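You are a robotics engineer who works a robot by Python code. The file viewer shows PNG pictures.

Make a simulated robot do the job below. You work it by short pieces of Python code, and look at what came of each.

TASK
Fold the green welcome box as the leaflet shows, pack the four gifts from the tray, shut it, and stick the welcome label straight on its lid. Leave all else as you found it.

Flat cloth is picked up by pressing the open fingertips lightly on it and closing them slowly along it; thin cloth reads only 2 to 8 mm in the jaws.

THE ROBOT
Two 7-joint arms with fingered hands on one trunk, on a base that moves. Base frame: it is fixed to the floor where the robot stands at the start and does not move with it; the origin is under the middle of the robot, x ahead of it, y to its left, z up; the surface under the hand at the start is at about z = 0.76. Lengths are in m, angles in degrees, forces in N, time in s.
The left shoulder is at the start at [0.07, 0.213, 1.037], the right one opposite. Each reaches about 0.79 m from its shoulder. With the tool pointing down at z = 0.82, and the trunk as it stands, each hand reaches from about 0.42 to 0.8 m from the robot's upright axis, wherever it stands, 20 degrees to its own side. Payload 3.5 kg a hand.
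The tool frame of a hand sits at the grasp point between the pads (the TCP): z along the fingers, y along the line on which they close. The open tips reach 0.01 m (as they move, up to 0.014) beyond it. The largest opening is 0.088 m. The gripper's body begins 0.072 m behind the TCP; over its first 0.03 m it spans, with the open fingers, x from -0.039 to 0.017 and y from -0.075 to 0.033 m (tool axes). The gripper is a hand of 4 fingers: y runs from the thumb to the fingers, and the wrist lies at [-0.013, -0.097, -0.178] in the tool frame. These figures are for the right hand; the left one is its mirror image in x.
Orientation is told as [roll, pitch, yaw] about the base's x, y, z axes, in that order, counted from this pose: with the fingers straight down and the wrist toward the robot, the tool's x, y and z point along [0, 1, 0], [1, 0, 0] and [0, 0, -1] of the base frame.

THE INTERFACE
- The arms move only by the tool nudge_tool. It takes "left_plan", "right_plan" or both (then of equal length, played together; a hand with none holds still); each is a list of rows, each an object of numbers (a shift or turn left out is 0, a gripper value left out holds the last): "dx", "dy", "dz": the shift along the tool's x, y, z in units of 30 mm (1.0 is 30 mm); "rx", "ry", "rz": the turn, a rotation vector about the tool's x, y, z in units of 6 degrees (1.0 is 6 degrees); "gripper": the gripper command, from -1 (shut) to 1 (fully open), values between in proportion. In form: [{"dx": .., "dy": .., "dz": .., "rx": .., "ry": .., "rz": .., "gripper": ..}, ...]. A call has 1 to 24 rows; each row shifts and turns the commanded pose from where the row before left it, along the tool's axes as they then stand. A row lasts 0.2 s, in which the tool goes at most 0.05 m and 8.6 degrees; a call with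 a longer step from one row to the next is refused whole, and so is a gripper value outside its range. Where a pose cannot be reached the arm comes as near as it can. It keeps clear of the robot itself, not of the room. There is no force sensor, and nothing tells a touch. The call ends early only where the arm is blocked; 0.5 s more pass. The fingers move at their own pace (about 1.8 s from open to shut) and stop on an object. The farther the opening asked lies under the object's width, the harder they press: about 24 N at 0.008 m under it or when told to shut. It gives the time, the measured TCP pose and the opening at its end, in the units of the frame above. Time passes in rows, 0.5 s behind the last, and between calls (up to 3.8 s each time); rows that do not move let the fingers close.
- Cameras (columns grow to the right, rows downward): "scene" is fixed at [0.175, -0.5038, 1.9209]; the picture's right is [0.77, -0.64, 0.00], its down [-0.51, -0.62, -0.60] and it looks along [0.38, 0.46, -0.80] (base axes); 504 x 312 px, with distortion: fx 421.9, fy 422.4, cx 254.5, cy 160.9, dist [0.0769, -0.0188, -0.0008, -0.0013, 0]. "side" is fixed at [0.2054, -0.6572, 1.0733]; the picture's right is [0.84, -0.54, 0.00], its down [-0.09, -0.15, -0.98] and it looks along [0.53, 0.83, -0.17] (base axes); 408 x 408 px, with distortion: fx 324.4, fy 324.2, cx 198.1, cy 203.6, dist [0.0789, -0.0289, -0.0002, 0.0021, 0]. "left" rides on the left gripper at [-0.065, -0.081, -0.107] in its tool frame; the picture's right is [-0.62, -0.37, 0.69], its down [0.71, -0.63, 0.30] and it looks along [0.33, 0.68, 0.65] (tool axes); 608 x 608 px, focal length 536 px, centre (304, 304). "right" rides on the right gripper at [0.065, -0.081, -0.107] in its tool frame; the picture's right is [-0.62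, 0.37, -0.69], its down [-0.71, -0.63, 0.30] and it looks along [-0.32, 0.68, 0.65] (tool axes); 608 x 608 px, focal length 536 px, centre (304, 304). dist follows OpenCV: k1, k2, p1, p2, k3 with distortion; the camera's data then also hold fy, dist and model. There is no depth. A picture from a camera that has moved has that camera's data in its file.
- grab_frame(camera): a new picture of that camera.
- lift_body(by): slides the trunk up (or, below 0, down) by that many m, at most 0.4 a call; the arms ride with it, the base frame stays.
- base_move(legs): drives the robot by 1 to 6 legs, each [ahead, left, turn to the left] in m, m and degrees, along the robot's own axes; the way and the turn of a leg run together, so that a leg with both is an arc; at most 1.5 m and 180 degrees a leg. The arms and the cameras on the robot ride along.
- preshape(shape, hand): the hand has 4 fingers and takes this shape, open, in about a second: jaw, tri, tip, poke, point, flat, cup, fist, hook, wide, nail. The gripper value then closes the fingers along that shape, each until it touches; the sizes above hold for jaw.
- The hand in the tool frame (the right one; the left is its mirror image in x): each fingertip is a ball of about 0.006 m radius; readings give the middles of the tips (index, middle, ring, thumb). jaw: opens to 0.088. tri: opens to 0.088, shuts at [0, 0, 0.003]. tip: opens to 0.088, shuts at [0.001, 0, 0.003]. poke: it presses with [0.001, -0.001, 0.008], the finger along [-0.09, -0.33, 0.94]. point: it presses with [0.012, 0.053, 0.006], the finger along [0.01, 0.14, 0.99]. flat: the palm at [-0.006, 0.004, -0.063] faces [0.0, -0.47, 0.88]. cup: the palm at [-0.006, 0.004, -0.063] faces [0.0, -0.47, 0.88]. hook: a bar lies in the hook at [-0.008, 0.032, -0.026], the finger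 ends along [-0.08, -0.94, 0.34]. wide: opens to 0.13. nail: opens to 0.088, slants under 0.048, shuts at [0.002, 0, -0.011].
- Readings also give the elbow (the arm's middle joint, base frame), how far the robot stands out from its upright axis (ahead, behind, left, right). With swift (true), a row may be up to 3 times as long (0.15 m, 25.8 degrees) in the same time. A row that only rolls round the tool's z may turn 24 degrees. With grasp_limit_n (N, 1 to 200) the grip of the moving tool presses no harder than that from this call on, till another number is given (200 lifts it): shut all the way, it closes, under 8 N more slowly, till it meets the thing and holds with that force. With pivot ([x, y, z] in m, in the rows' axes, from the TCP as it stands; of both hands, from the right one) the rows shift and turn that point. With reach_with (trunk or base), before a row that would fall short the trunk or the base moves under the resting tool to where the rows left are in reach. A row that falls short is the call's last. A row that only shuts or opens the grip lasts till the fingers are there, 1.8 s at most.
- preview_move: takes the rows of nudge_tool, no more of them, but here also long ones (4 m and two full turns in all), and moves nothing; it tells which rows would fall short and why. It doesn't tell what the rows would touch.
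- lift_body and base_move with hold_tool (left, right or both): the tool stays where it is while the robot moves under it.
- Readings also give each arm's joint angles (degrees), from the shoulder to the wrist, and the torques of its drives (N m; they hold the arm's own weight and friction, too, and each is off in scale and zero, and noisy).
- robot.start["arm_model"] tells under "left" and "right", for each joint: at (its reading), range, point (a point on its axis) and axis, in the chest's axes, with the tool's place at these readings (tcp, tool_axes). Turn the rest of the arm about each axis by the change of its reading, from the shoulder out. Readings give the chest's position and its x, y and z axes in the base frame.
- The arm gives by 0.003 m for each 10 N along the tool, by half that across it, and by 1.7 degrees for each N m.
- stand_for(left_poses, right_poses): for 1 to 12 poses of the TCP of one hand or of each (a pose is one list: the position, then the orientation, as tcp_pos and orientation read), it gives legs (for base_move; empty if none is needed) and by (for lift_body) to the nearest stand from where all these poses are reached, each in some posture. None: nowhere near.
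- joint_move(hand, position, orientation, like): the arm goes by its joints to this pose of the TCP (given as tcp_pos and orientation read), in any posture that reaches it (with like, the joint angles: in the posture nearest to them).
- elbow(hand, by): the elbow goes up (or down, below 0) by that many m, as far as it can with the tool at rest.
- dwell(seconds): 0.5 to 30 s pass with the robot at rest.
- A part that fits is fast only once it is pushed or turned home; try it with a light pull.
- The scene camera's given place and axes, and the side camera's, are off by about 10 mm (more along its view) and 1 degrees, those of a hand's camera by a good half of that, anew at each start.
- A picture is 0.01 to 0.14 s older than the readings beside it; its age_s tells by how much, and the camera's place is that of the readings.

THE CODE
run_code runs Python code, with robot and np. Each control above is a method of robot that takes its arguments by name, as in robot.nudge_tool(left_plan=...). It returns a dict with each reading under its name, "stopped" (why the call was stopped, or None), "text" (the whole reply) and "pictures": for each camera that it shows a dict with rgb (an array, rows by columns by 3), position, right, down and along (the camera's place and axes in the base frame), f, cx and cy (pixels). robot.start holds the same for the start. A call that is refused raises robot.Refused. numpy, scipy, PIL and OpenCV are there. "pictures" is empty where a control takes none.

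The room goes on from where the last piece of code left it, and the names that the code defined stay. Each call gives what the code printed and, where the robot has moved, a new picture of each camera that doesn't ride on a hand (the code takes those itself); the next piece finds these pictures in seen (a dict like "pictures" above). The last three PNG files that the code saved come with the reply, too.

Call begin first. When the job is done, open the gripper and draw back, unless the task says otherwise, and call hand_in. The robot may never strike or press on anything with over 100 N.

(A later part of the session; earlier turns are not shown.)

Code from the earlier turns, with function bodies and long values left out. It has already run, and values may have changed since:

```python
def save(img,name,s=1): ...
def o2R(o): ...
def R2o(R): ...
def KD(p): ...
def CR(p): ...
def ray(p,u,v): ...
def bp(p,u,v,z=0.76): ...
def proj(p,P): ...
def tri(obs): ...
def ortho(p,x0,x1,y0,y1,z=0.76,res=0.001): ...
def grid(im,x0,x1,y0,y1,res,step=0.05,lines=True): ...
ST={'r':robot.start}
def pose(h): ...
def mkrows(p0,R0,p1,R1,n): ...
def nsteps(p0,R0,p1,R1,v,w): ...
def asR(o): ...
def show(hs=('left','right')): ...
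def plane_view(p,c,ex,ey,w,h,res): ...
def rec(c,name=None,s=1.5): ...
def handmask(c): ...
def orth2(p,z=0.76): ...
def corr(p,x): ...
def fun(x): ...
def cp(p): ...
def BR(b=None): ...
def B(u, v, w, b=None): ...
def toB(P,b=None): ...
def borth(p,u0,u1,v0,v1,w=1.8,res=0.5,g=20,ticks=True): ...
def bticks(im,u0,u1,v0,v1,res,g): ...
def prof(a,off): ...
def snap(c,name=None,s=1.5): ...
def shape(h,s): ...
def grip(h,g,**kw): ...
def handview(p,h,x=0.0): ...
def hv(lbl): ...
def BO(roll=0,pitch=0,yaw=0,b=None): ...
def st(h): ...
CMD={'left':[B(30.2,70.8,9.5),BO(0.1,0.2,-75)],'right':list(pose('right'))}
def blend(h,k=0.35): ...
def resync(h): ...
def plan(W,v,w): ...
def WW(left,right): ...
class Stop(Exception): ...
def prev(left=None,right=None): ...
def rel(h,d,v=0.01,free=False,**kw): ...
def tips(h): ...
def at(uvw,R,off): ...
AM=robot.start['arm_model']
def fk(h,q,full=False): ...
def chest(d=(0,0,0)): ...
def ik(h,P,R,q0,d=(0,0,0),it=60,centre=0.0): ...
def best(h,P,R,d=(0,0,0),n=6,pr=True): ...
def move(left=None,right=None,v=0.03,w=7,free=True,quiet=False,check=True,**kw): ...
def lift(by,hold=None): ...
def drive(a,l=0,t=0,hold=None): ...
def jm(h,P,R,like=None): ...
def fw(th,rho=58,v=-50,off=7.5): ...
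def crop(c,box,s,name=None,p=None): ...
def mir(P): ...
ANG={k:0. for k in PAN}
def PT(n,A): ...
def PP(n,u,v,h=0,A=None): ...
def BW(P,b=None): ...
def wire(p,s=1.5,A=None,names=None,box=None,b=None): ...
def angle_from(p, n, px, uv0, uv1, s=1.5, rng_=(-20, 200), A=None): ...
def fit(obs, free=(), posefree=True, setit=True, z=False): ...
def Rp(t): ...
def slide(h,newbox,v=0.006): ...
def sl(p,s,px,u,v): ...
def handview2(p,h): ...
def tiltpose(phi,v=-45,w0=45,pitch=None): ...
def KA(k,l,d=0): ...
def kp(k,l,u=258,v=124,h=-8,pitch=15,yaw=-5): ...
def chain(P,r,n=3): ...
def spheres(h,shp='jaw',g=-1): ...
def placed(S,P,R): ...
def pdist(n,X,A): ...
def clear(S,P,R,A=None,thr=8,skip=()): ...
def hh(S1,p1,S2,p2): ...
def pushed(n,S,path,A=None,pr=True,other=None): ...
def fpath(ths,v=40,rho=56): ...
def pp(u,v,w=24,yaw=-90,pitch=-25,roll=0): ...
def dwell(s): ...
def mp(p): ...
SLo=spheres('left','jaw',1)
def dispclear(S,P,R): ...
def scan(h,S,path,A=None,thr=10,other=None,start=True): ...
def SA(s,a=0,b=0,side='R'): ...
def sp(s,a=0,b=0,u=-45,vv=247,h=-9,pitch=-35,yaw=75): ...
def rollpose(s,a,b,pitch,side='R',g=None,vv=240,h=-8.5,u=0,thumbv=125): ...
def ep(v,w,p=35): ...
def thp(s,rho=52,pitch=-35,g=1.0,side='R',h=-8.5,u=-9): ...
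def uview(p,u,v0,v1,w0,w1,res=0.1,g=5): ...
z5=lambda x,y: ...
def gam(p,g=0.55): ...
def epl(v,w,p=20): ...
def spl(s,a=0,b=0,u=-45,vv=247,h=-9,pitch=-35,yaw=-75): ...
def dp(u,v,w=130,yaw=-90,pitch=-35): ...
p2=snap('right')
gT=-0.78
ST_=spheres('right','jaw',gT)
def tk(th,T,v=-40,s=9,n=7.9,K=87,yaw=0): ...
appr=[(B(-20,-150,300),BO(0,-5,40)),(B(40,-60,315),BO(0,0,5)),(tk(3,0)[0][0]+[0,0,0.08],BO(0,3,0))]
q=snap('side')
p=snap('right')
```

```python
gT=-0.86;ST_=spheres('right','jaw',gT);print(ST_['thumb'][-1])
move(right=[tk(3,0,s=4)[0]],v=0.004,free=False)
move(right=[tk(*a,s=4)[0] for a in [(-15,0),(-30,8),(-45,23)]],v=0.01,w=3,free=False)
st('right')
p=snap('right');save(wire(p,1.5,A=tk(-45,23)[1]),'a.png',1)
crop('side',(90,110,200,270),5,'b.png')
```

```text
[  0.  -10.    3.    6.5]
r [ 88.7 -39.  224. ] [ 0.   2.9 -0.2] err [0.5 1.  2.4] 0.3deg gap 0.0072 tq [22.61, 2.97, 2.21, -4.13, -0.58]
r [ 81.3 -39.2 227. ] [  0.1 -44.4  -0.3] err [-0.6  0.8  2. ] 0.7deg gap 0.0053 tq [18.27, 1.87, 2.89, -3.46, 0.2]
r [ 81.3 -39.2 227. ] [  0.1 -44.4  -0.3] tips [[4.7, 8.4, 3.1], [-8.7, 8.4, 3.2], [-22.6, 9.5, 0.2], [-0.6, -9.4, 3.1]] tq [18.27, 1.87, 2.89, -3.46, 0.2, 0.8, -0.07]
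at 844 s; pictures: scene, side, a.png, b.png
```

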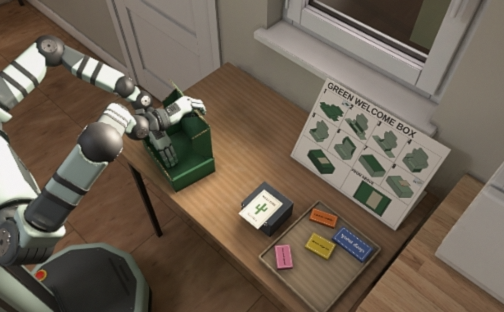

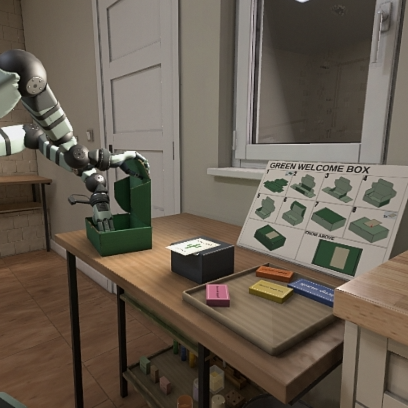

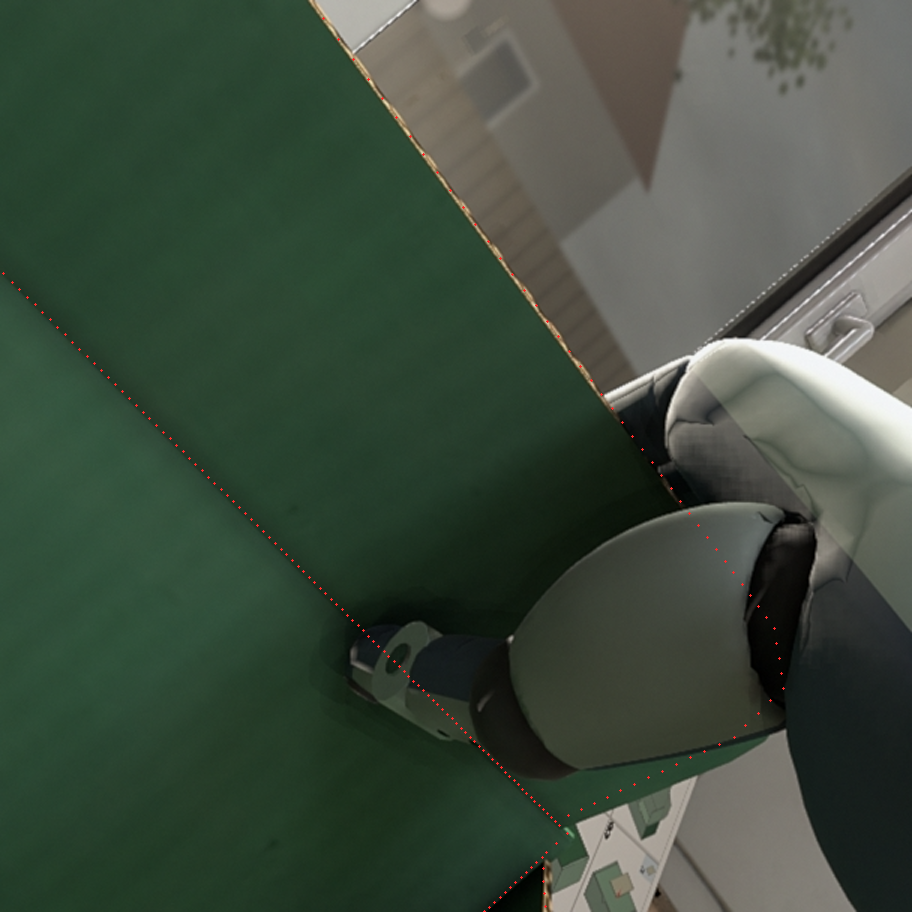

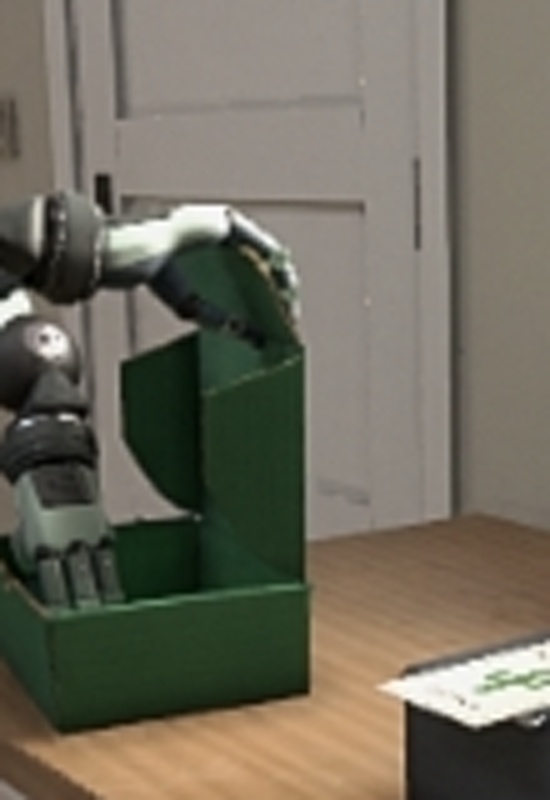

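```python
pth=[tk(*a,s=4)[0] for a in [(-60,38),(-72,50),(-84,62)]]
for x in pth: print(hh(ST_,x,SLo,pose('left')),clear(ST_,*x,tk(0,60)[1],thr=20,skip=('T',)))
move(right=pth,v=0.01,w=3,free=False)
st('right')
p=snap('right');save(wire(p,1.5,A=tk(-84,62)[1]),'a.png',1)
crop('side',(60,110,200,270),5,'b.png')
```

```text
(48, 'cam', 'collar') ['lid/thumb 1']
(27, 'cam', 'collar') ['lid/thumb 0']
(9, 'cam', 'palm') ['lid/thumb -0']
r [ 74.3 -41.  222.9] [  1.6 -83.6  -1.5] err [-2.  -1.   2.6] 0.4deg gap 0.0052 tq [21.03, 2.16, 3.0, -3.06, -0.29]
r [ 74.3 -41.  222.9] [  1.6 -83.6  -1.5] tips [[5.4, 9.6, 4.3], [-8.7, 8.4, 3.2], [-22.6, 9.5, 0.2], [0.0, -8.8, 1.2]] tq [21.03, 2.16, 3.0, -3.06, -0.29, 0.72, -0.03]
at 852 s; pictures: scene, side, a.png, b.png
```

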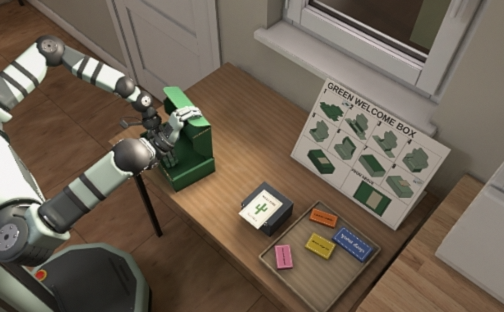

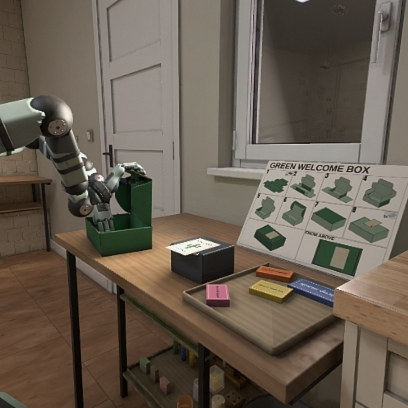

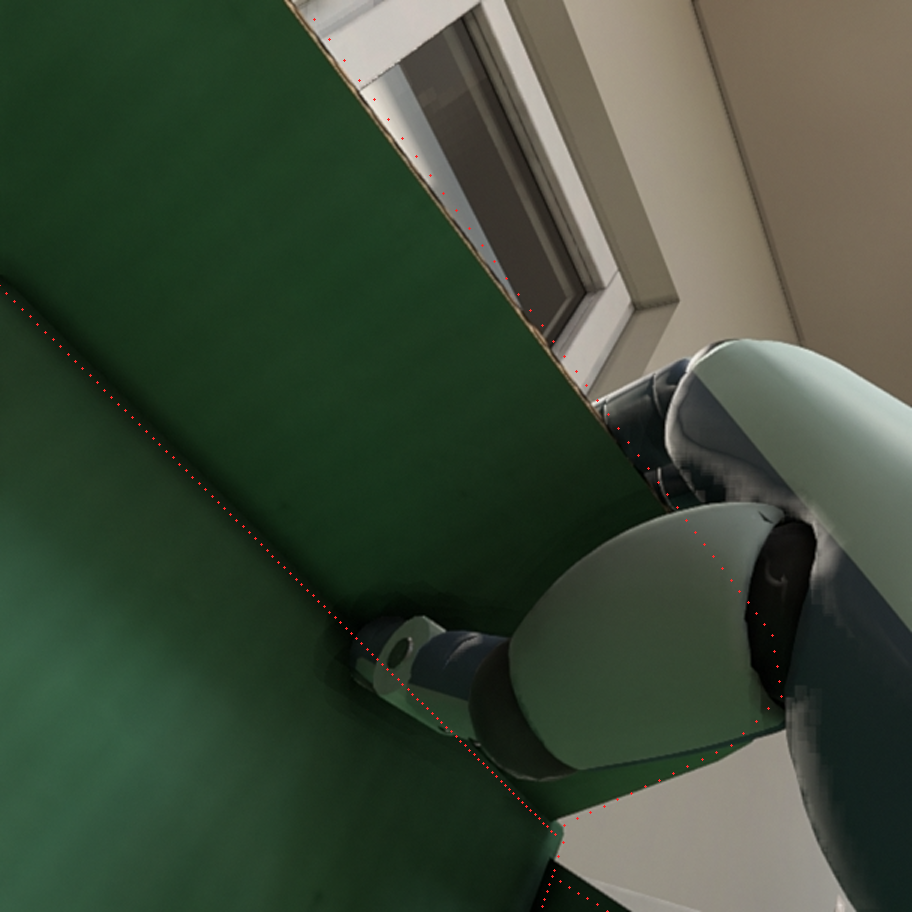

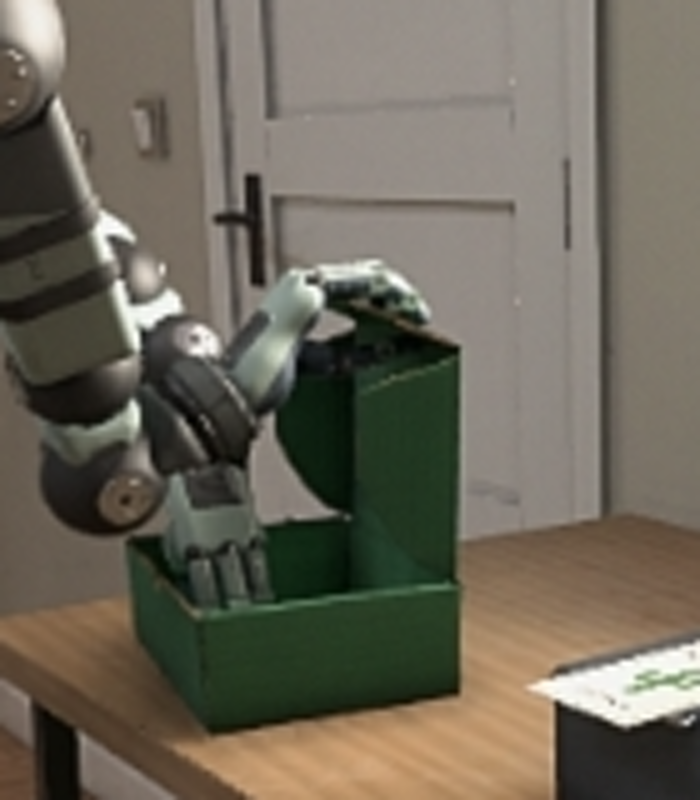

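```python
def tk2(th,T,s=50,v=-40,K=88,lid=0):
    A=dict(ANG,K=K,lid=lid,T=T)
    c=PP('T',288.5+s,v,-7.4,A)   # centre of the finger tips, on the outer face
    return at(c,BO(0,th,0),np.array([0,8.6,3.2])/1000),A
seq=[(-76,60,18),(-68,57,35),(-62,55,50),(-68,70,50),(-74,85,50),(-78,97,50),(-80,107,50)]
for a in seq:
    (P,R),A=tk2(*a);X=placed(ST_,P,R)
    print(a,toB(P).round(),{k:round(pdist('T',v,A).min()) for k,v in X.items()},clear(ST_,P,R,A,thr=15,skip=('T',)),hh(ST_,(P,R),SLo,pose('left')))
print(prev(right=[tk2(*a)[0] for a in seq]))
```

```text
(-76, 60, 18) [ 65. -40. 223.] {'palm': 14, 'collar': 72, 'cam': 104, 'index': -4, 'mid': -1, 'ring': -2, 'thumb': 3} ['lid/thumb 8'] (29, 'cam', 'collar')
(-68, 57, 35) [ 51. -40. 234.] {'palm': 32, 'collar': 80, 'cam': 110, 'index': -1, 'mid': -1, 'ring': -2, 'thumb': 3} [] (55, 'cam', 'collar')
(-62, 55, 50) [ 40. -40. 245.] {'palm': 47, 'collar': 91, 'cam': 120, 'index': -1, 'mid': -1, 'ring': -1, 'thumb': 3} [] (74, 'cam', 'collar')
(-68, 70, 50) [ 32. -40. 234.] {'palm': 49, 'collar': 91, 'cam': 119, 'index': -1, 'mid': -1, 'ring': -1, 'thumb': 4} [] (67, 'cam', 'collar')
(-74, 85, 50) [ 28. -40. 221.] {'palm': 51, 'collar': 91, 'cam': 119, 'index': -1, 'mid': -1, 'ring': 0, 'thumb': 3} [] (55, 'cam', 'collar')
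(-78, 97, 50) [ 27. -40. 210.] {'palm': 53, 'collar': 92, 'cam': 120, 'index': -1, 'mid': -1, 'ring': 0, 'thumb': 3} [] (48, 'cam', 'collar')
(-80, 107, 50) [ 27. -40. 201.] {'palm': 55, 'collar': 93, 'cam': 120, 'index': -1, 'mid': -1, 'ring': 0, 'thumb': 2} [] (40, 'cam', 'palm')
every row is in reach
right fingertips at the last pose, as now bent (base frame): [[0.566, 0.308, 0.97], [0.565, 0.295, 0.97], [0.561, 0.281, 0.97], [0.561, 0.304, 0.952]]
every row is in reach
right fingertips at the last pose, as now bent (base frame): [[0.566, 0.308, 0.97], [0.565, 0.295, 0.97], [0.561, 0.281, 0.97], [0.561, 0.304, 0.952]]
at 854 s; pictures: scene, side
```

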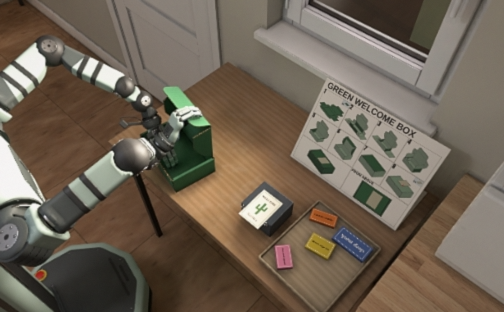

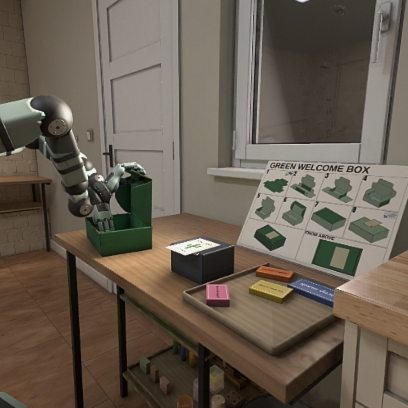

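```python
dwell(1)
move(right=[tk(*a,s=4)[0] for a in [(-72,50),(-60,40),(-44,32)]],v=0.01,w=4,free=False)
grip('right',-0.65);dwell(0.5)
p=snap('right');save(wire(p,1.5,A=tk(-84,32)[1]),'a.png',1)
crop('side',(60,110,200,270),5,'b.png')
```

```text
r [ 80.9 -39.8 226.1] [ -0.4 -44.2   0.5] err [-1.   0.2  2.6] 0.4deg gap 0.005 tq [22.43, 0.28, 4.96, -0.24, -1.21]
at 863 s; pictures: scene, side, a.png, b.png
```

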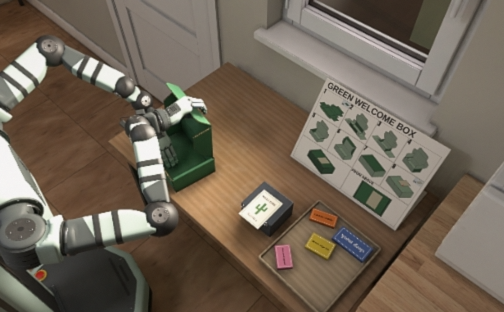

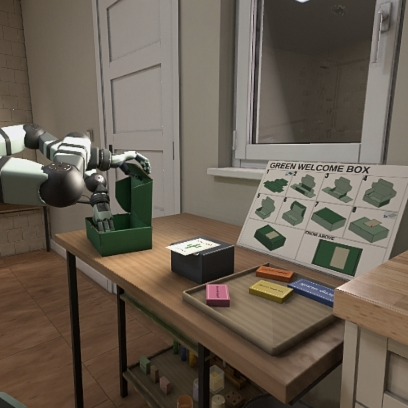

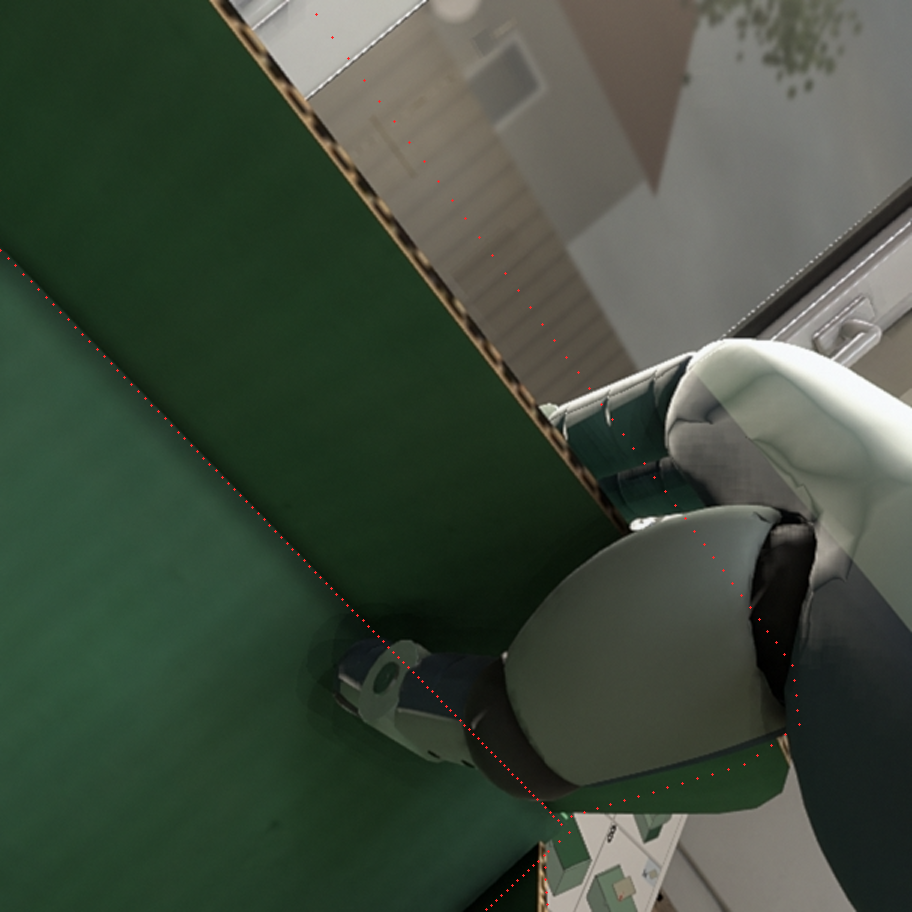

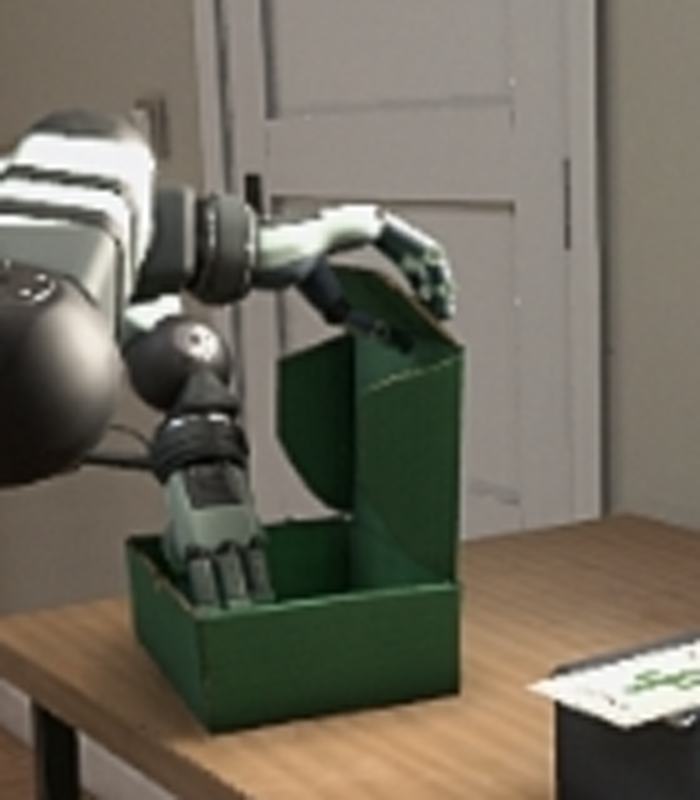

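```python
ANG.update(T=44,K=87,lid=0)
fit([(p,1.5,(300,103),'T',(351.5,80),(351.5,-80)),(p,1.5,(600,495),'T',(351.5,80),(351.5,-80)),(p,1.5,(200,452),'T',(288.5,80,1.2),(288.5,-80,1.2)),(p,1.5,(680,812),'T',(288.5,-100,1),(332,-100,1)),(p,1.5,(543,846),'DR',(281,-104.5))],free=['T','lid'],posefree=False)
save(wire(p,1.5),'a.png',1)
print(ST['r']['right_joint angles'],ST['r']['right_elbow'])
```

```text
shift(box frame) [0. 0. 0.] a -4.2 {'T': np.float64(47.9), 'lid': np.float64(-1.2)} res [-0.3  0.6 -2.9 -0.4 -2.7  0.2]
[78.9, 24.3, 114.7, 105.9, 48.1, 79.9, -65.2] [0.3295, 0.0414, 0.9937]
at 863 s; pictures: a.png
```

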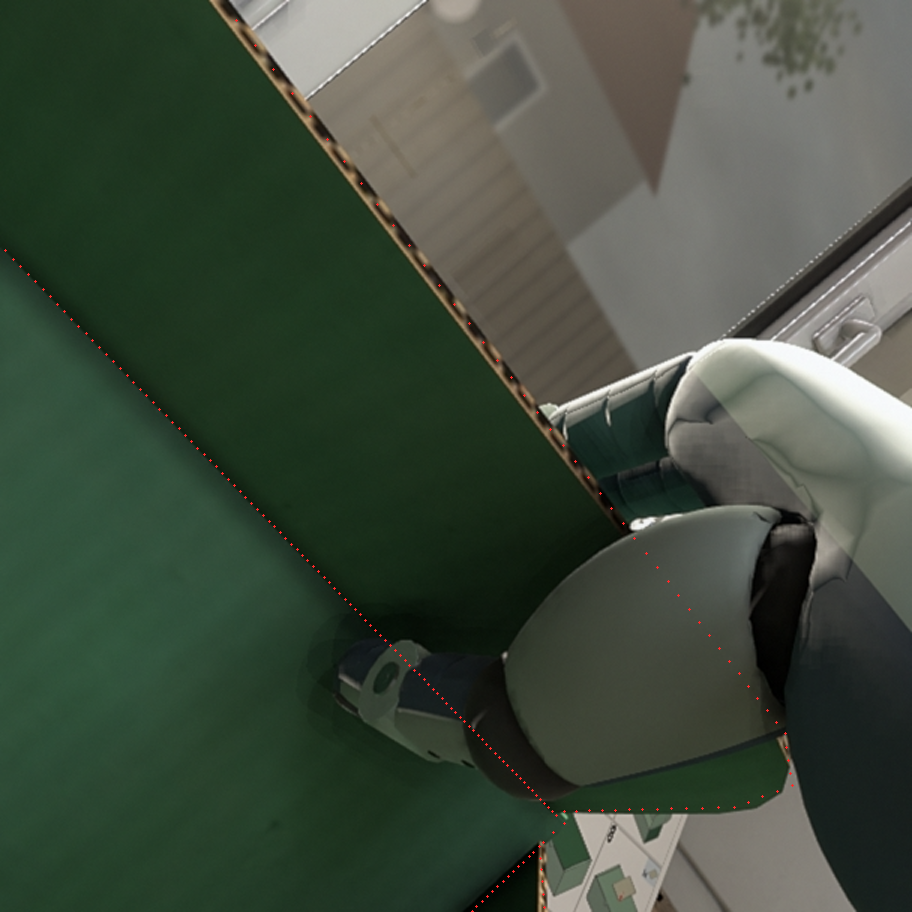

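```python
c=PP('T',288.5+47,-40,0);c1=PP('T',288.5+20,-40,0)
move(right=[(B(*c1),BO(0,-46,0)),(B(*c),BO(0,-52,0))],v=0.008,free=True)
grip('right',-0.88);dwell(0.5)
move(right=[tk2(*a,K=87)[0] for a in [(-58,55,50),(-66,68,50),(-72,80,50)]],v=0.006,w=3,free=False)
p=snap('right');save(wire(p,1.5,A=tk2(-84,80,K=87)[1]),'a.png',1)
crop('side',(60,110,200,270),5,'b.png')
```

```text
r [ 54.5 -40.6 250.3] [  0.1 -52.3  -0.2] err [-1.8 -0.6  1.8] 0.3deg gap 0.0141 tq [20.04, 0.96, 5.09, 0.12, -0.98]
r [ 32.3 -40.4 229.1] [ -0.5 -72.2   0.9] err [-0.6 -0.4  3.1] 0.5deg gap 0.0055 tq [16.12, 0.74, 3.19, -1.1, -0.47]
at 872 s; pictures: scene, side, a.png, b.png
```

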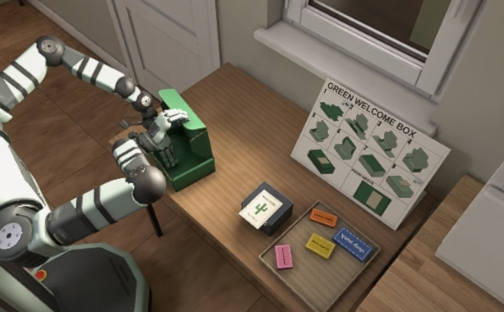

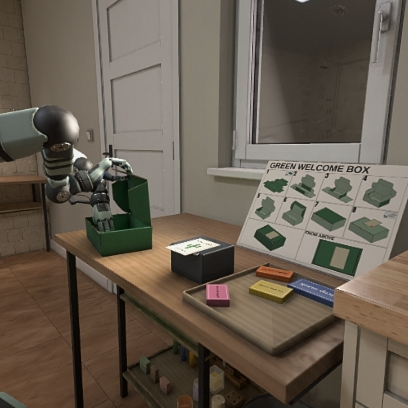

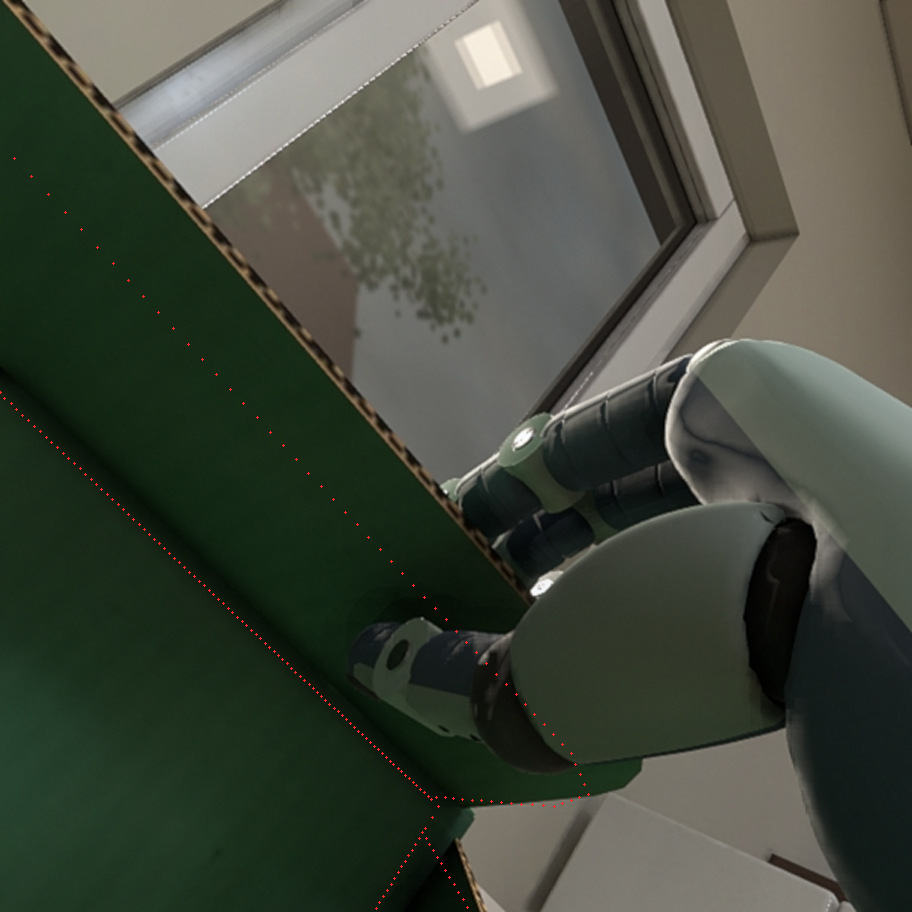

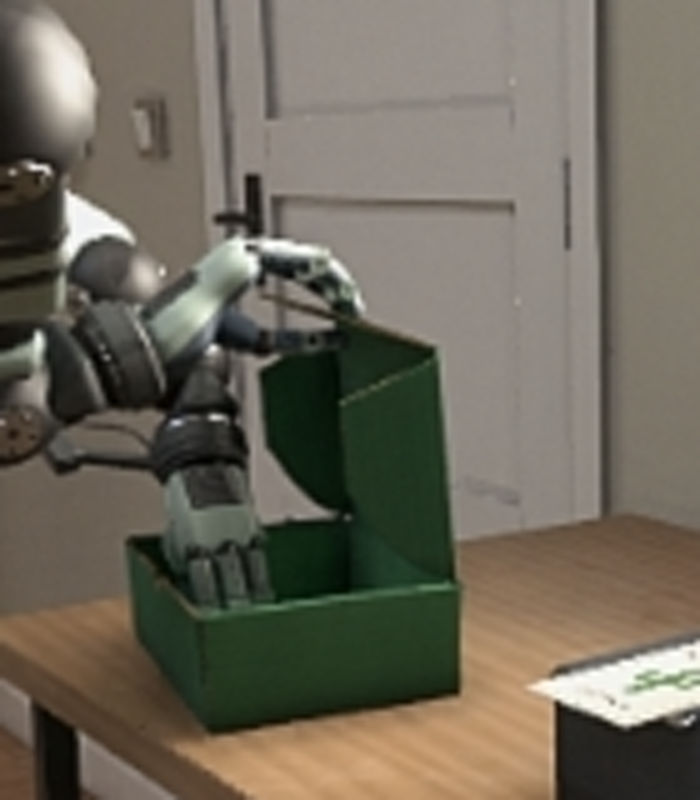

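```python
ANG.update(T=60,K=91,lid=3)
fit([(p,1.5,(200,220),'T',(351.5,80),(351.5,-80)),(p,1.5,(500,563),'T',(351.5,80),(351.5,-80)),(p,1.5,(200,552),'T',(288.5,80,1.2),(288.5,-80,1.2)),(p,1.5,(550,800),'T',(288.5,-100,1),(332,-100,1)),(p,1.5,(459,841),'DR',(281,-104.5))],free=['T','lid'],posefree=False)
save(wire(p,1.5),'a.png',1)
R_,t_=PT('T',ANG);print((tips('right')-t_)@R_)
```

```text
shift(box frame) [0. 0. 0.] a -4.2 {'T': np.float64(66.8), 'lid': np.float64(0.0)} res [ 0.8  0.2 -7.8 -2.6 -3.4  5.3]
[[326.9352 -35.      -7.396 ]
 [327.5318 -49.4     -7.801 ]
 [329.8774 -63.5     -8.7901]
 [325.0621 -40.1     11.2744]]
at 872 s; pictures: a.png
```

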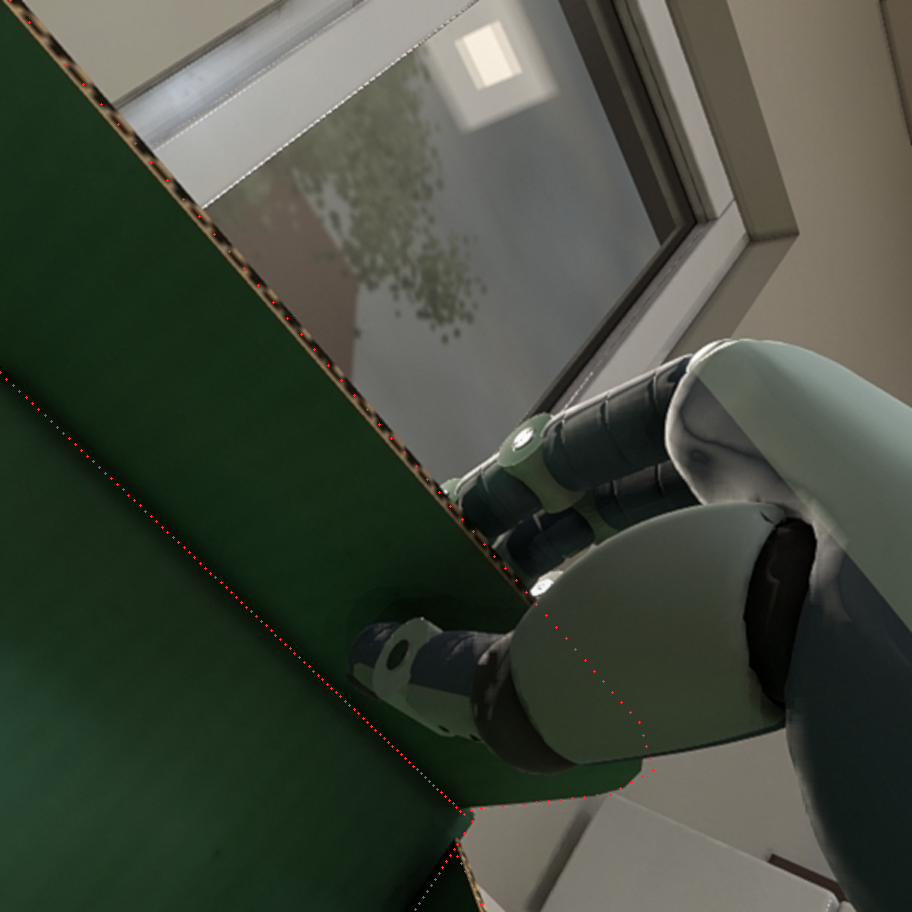

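```python
grip('right',-1,grasp_limit_n=12);dwell(1);st('right')
pth=[]
for a in [(-74,74,39,-40,90),(-78,84,39,-40,88.5)]:
    (P,R),A=tk2(*a);P=P-[0,0,0.002];pth.append((P,R));print(toB(P).round(),hh(ST_,(P,R),SLo,pose('left')),clear(ST_,P,R,A,thr=20,skip=('T',)))
move(right=pth,v=0.004,w=3,free=False)
st('right')
p=snap('right');save(wire(p,1.5,A=A),'a.png',1)
crop('side',(60,110,200,270),5,'b.png')
```

```text
r [ 34.6 -39.3 229.7] [ -0.8 -72.1   0.9] tips [[5.7, 7.9, 3.0], [-9.0, 8.2, 2.7], [-23.2, 7.9, 0.6], [-0.4, -3.1, 0.6]] tq [17.71, 0.55, 3.12, -0.93, -0.44, 0.02, 0.03]
[ 34. -40. 223.] (52, 'cam', 'collar') []
[ 37. -40. 218.] (42, 'cam', 'collar') []
r [ 36.6 -39.4 221.7] [ -0.7 -78.5   1. ] err [-0.9  0.6  4.1] 0.6deg gap 0.0019 tq [16.17, 0.5, 2.63, -1.09, -0.24]
r [ 36.6 -39.4 221.7] [ -0.7 -78.5   1. ] tips [[5.7, 7.1, 2.9], [-9.0, 8.2, 2.7], [-23.2, 7.9, 0.6], [-0.4, -3.1, 0.6]] tq [16.17, 0.5, 2.63, -1.09, -0.24, -0.56, -0.04]
at 877 s; pictures: scene, side, a.png, b.png
```

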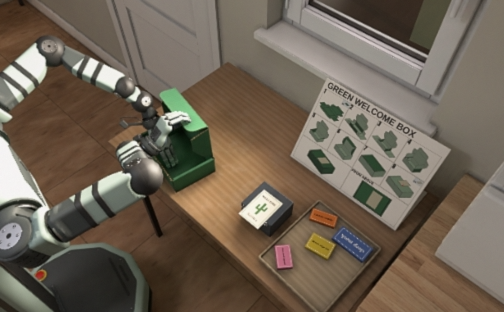

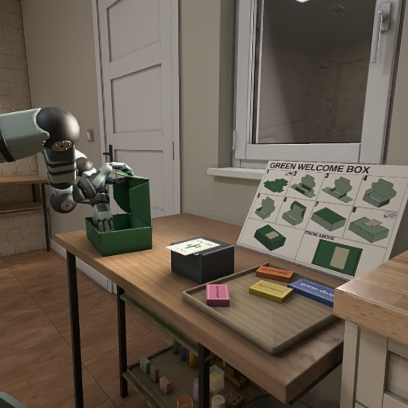

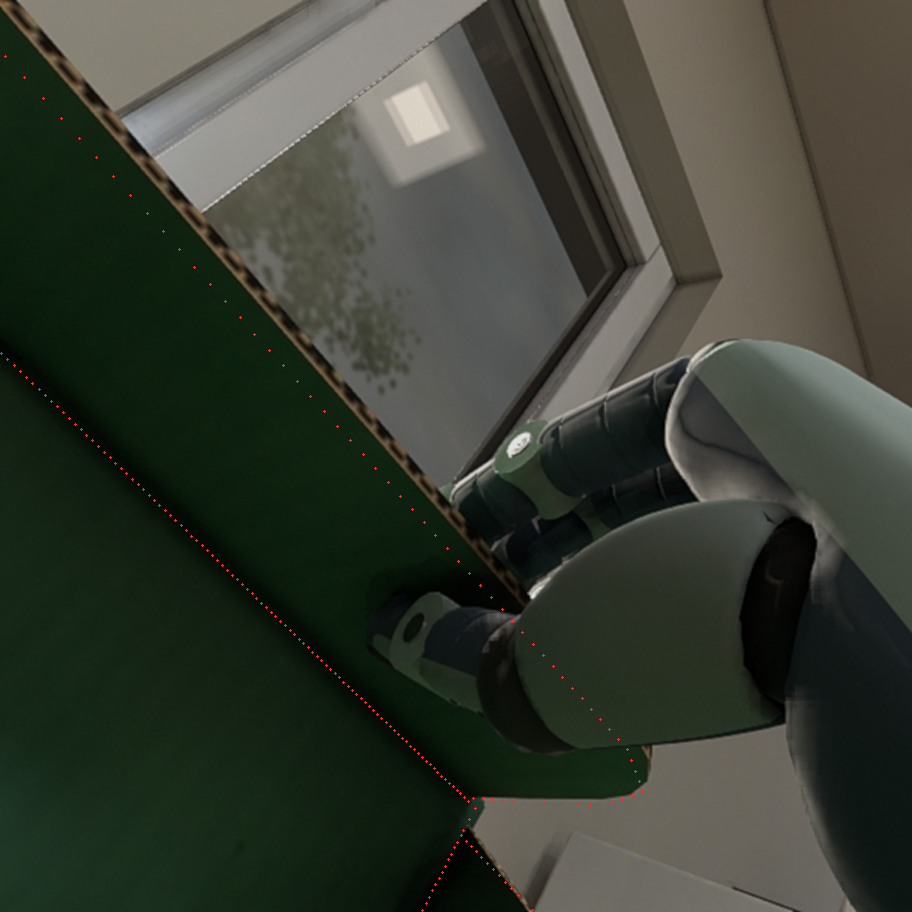

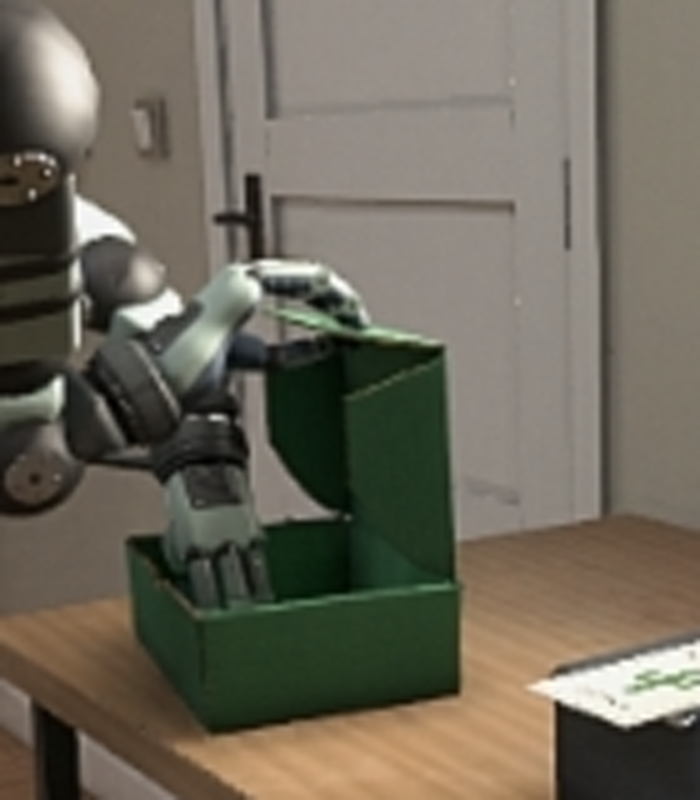

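```python
pth=[]
for a in [(-84,94,39,-44,88),(-88,105,39,-44,87)]:
    (P,R),A=tk2(a[0],a[1],a[2],-40,a[4]);P=P-[0,0,0.003];pth.append((P,R));print(toB(P).round(),hh(ST_,(P,R),SLo,pose('left')),clear(ST_,P,R,A,thr=20,skip=('T',)))
move(right=pth[:1],v=0.003,w=2,free=False)
move(right=pth[1:],v=0.003,w=2,free=False)
st('right')
p=snap('right');save(wire(p,1.5,A=A),'a.png',1)
crop('side',(60,110,200,270),5,'b.png')
```

```text
[ 39. -40. 210.] (27, 'cam', 'palm') []
[ 43. -40. 202.] (12, 'cam', 'palm') ['F/cam 19']
r [ 36.6 -39.8 213.2] [  0.3 -84.5  -0.2] err [-2.1  0.2  3.5] 0.5deg gap 0.0024 tq [16.62, 1.96, 2.01, -0.98, -0.34]
r [ 40.2 -39.5 212.1] [ -2.9 -85.6   3. ] tips [[5.1, 7.4, 2.3], [-9.1, 6.6, 1.5], [-22.9, 6.7, 0.0], [0.6, -3.7, 2.7]] tq [15.8, 2.25, 1.41, -1.37, -0.41, -0.1, -0.07]
Traceback (most recent call last):
  File "code120", line 6, in <module>
    move(right=pth[1:],v=0.003,w=2,free=False)
    ~~~~^^^^^^^^^^^^^^^^^^^^^^^^^^^^^^^^^^^^^^
  File "code17", line 15, in move
    raise Stop(str(r['stopped'])+str([(k_,r[k_]) for k_ in sh]))
Stop: None[('right hand out of reach, approached as far as the arm can', 'row 2 (row 2: joint 6 at its end (1 is at the shoulder); short by 0.003 m and 1.0 degrees)')]
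at 882 s; pictures: scene, side
```

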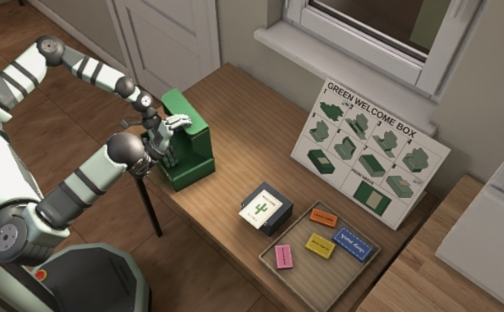

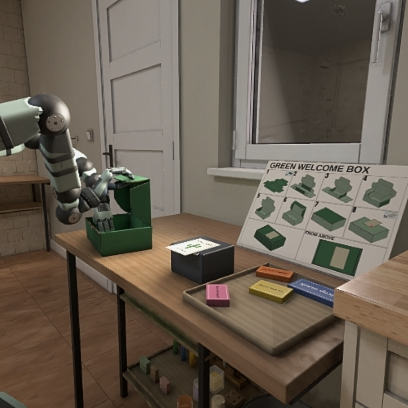

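```python
ANG.update(T=90,K=88,lid=0)
p=snap('right');save(wire(p,1.5),'a.png',1)
crop('side',(60,110,200,270),5,'b.png')
print(ST['r']['right_joint angles'],AM['right']['range'],toB(CMD['right'][0]))
```

```text
[115.3, -1.6, 30.9, 108.1, 4.7, 115.4, -27.1] [[-66.0, 170.0], [-23.0, 147.0], [-147.0, 147.0], [2.0, 144.0], [-84.0, 84.0], [-115.0, 115.0], [-172.0, 172.0]] [ 40.1905 -39.5183 212.1   ]
at 884 s; pictures: a.png, b.png
```

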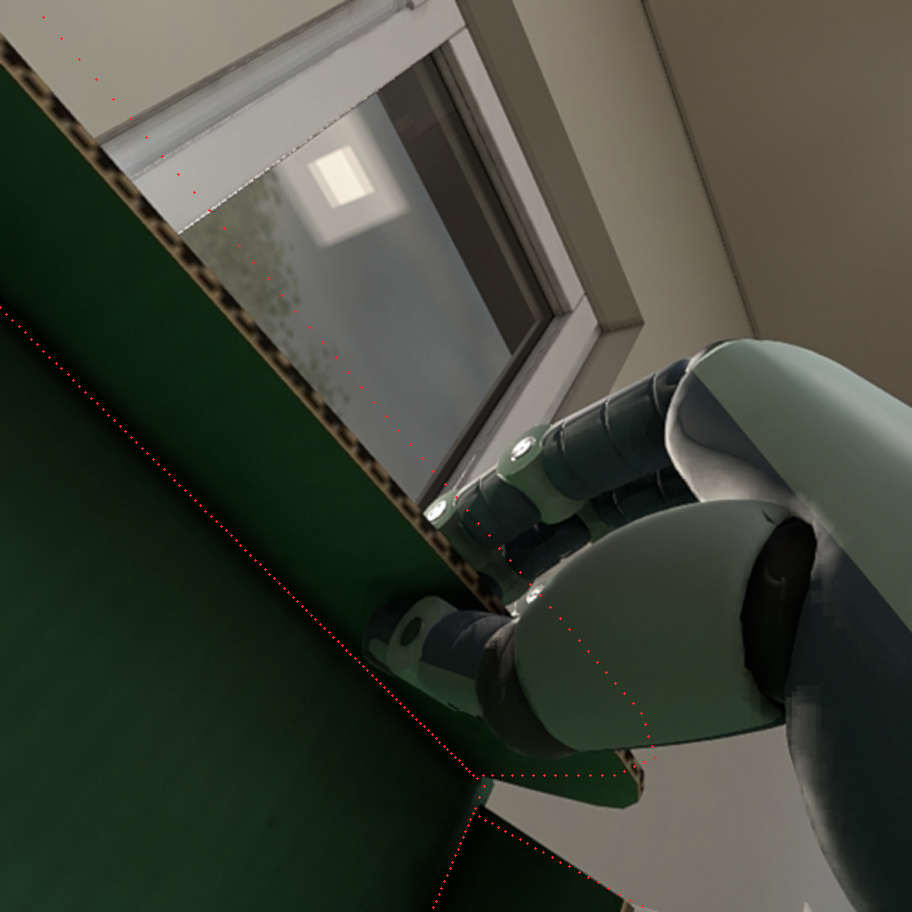

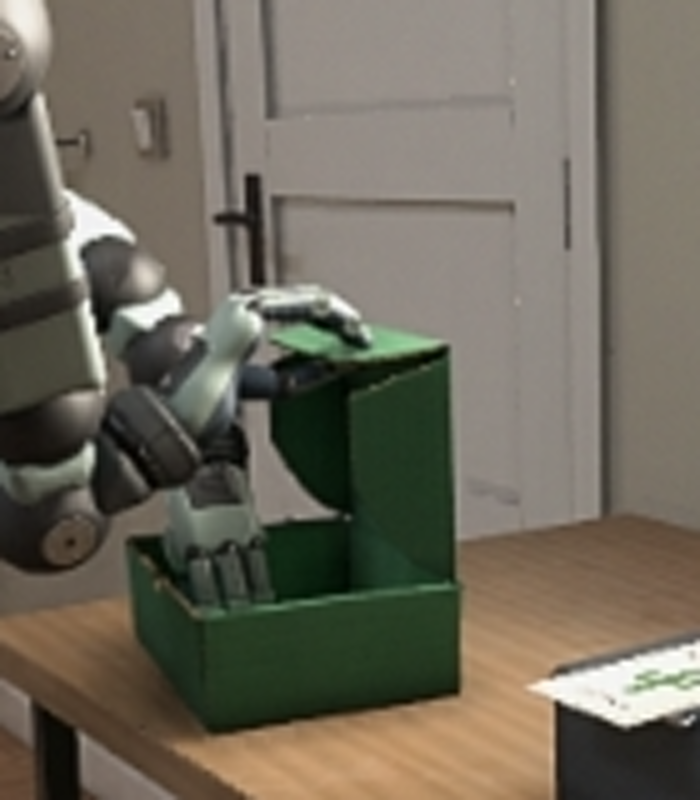

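```python
fit([(p,1.5,(200,270),'T',(351.5,80),(351.5,-80)),(p,1.5,(470,577),'T',(351.5,80),(351.5,-80)),(p,1.5,(560,795),'T',(288.5,-100,1),(332,-100,1)),(p,1.5,(476,807),'DR',(281,-104.5)),(p,1.5,(626,902),'DR',(261,-164.5))],free=['T','lid','DR'],posefree=False)
move(right=[(B(38,-40,217),BO(0,-80,0)),(B(38,-40,224),BO(0,-73,0))],v=0.004,w=3,free=False)
grip('right',-0.55);dwell(0.5)
p=snap('right');save(wire(p,1.5,A=dict(ANG,T=75)),'a.png',1)
crop('side',(60,110,200,270),5,'b.png')
```

```text
shift(box frame) [0. 0. 0.] a -4.2 {'T': np.float64(97.9), 'lid': np.float64(0.5), 'DR': np.float64(100.0)} res [-0.7  1.1 -0.8 -0.2  4.   2.8 -3.4]
r [ 40.8 -39.4 221.5] [  0.4 -72.8  -0.5] err [ 2.8  0.6 -2.5] 0.3deg gap 0.0027 tq [18.78, 1.78, 3.15, -1.71, -0.68]
at 891 s; pictures: scene, side, a.png, b.png
```

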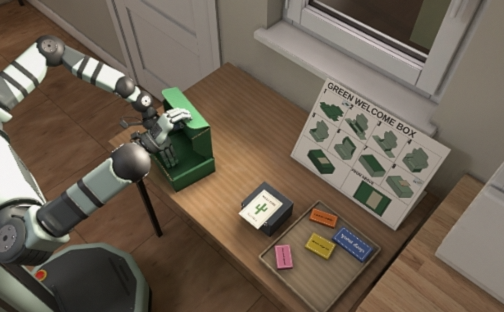

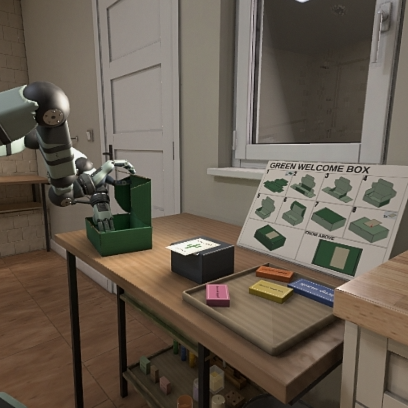

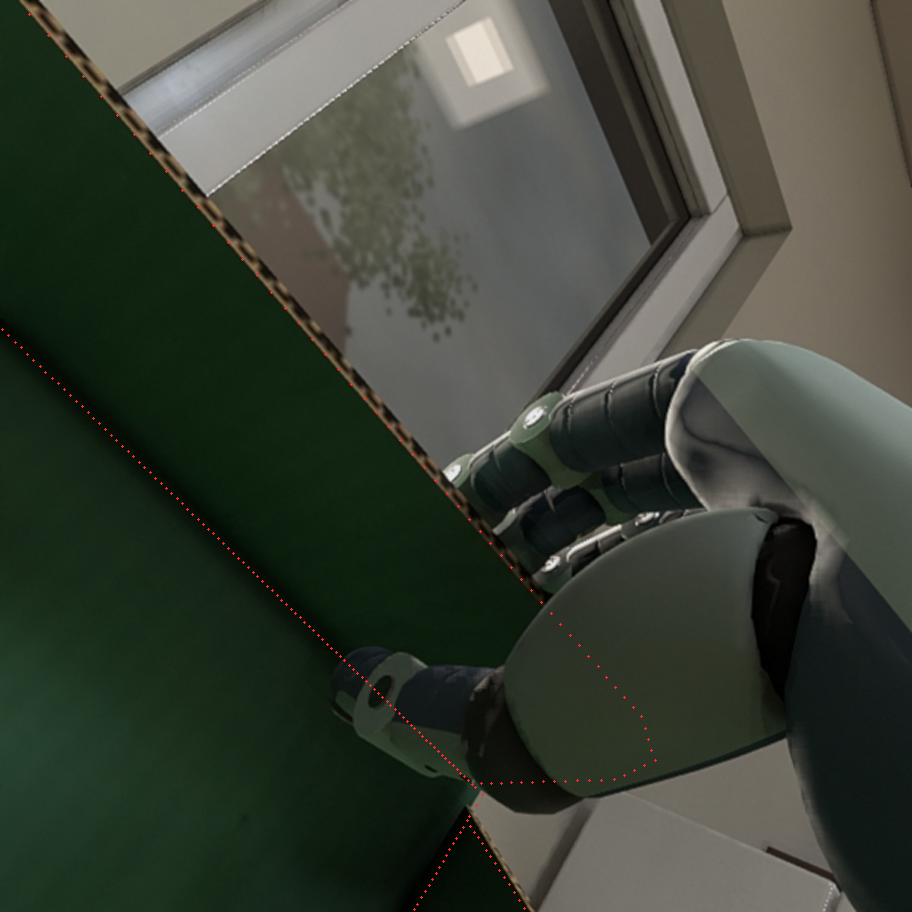

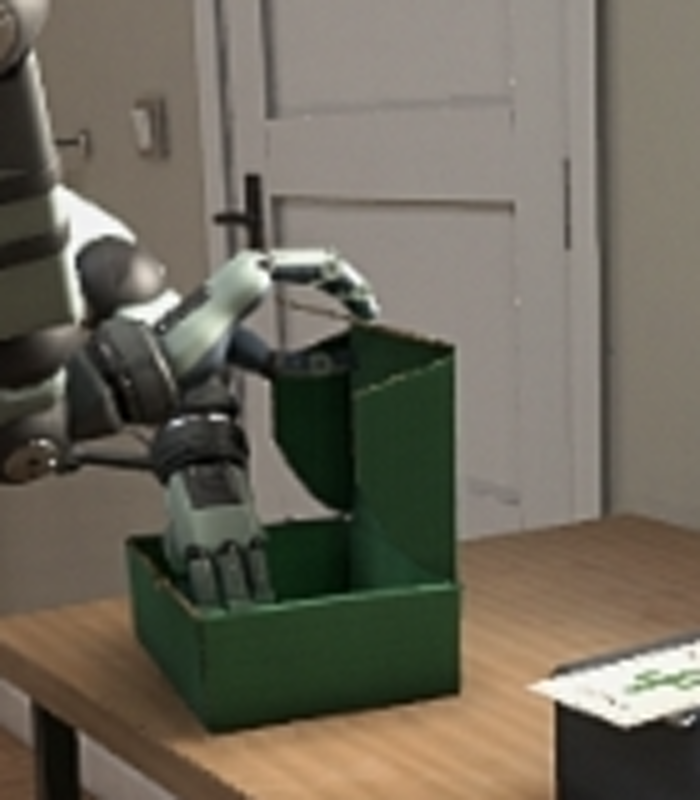

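```python
grip('right',-0.2)
ANG.update(T=73,K=87,lid=0,DR=98)
S_=spheres('right','jaw',-0.2)
pth=[(B(20,-40,232),BO(0,-68,0)),(B(-5,-45,245),BO(0,-60,0)),(B(-30,-90,265),BO(0,-35,10)),(B(-40,-190,240),BO(0,-15,50))]
scan('right',S_,pth,thr=12,other=(SLo,pose('left')))
move(right=pth[:2],v=0.008,w=4)
move(right=pth[2:],v=0.025)
rel('left',[0,0,26],v=0.006,free=True)
pth=[(B(-50,36,130),BO(0,0,-90)),(B(-70,120,200),BO(0,0,-75))]
scan('left',SLo,pth,thr=15)
move(left=pth,v=0.025)
p=snap('right');save(wire(p,1.5),'a.png',1)
p2=snap('left');save(wire(p2,1.5),'b.png',1)
```

```text
scan {'T/ring': (8.0, 0), 'T/mid': (10.0, 0)}
r [ -0.9 -44.7 242.8] [  0.1 -59.4  -0. ] err [ 4.1  0.3 -2.2] 0.6deg gap 0.0355 tq [17.78, 1.09, 4.43, -0.73, -1.06]
Traceback (most recent call last):
  File "code123", line 8, in <module>
    move(right=pth[2:],v=0.025)
    ~~~~^^^^^^^^^^^^^^^^^^^^^^^
  File "code17", line 9, in move
    if 'fall short' in t: raise Stop('PREVIEW '+t[:420])
                          ^^^^^^^^^^^^^^^^^^^^^^^^^^^^^^
Stop: PREVIEW right hand would fall short: row 5, 6, 7, 8, 9, 10, 11 (row 5: joint 3, 7 at its end (1 is at the shoulder); short by 0.015 m and 6.0 degrees; another posture of the arm reaches the last pose; with reach_with the robot looks for a place from which the rows are in reach)
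right fingertips at the last pose, as now bent (base frame): [[0.496, 0.179, 0.999], [0.506, 0.169, 0.999], [0.516, 0.16, 1.002], [0.467, 0.143, 0.98
at 896 s; pictures: scene, side
```

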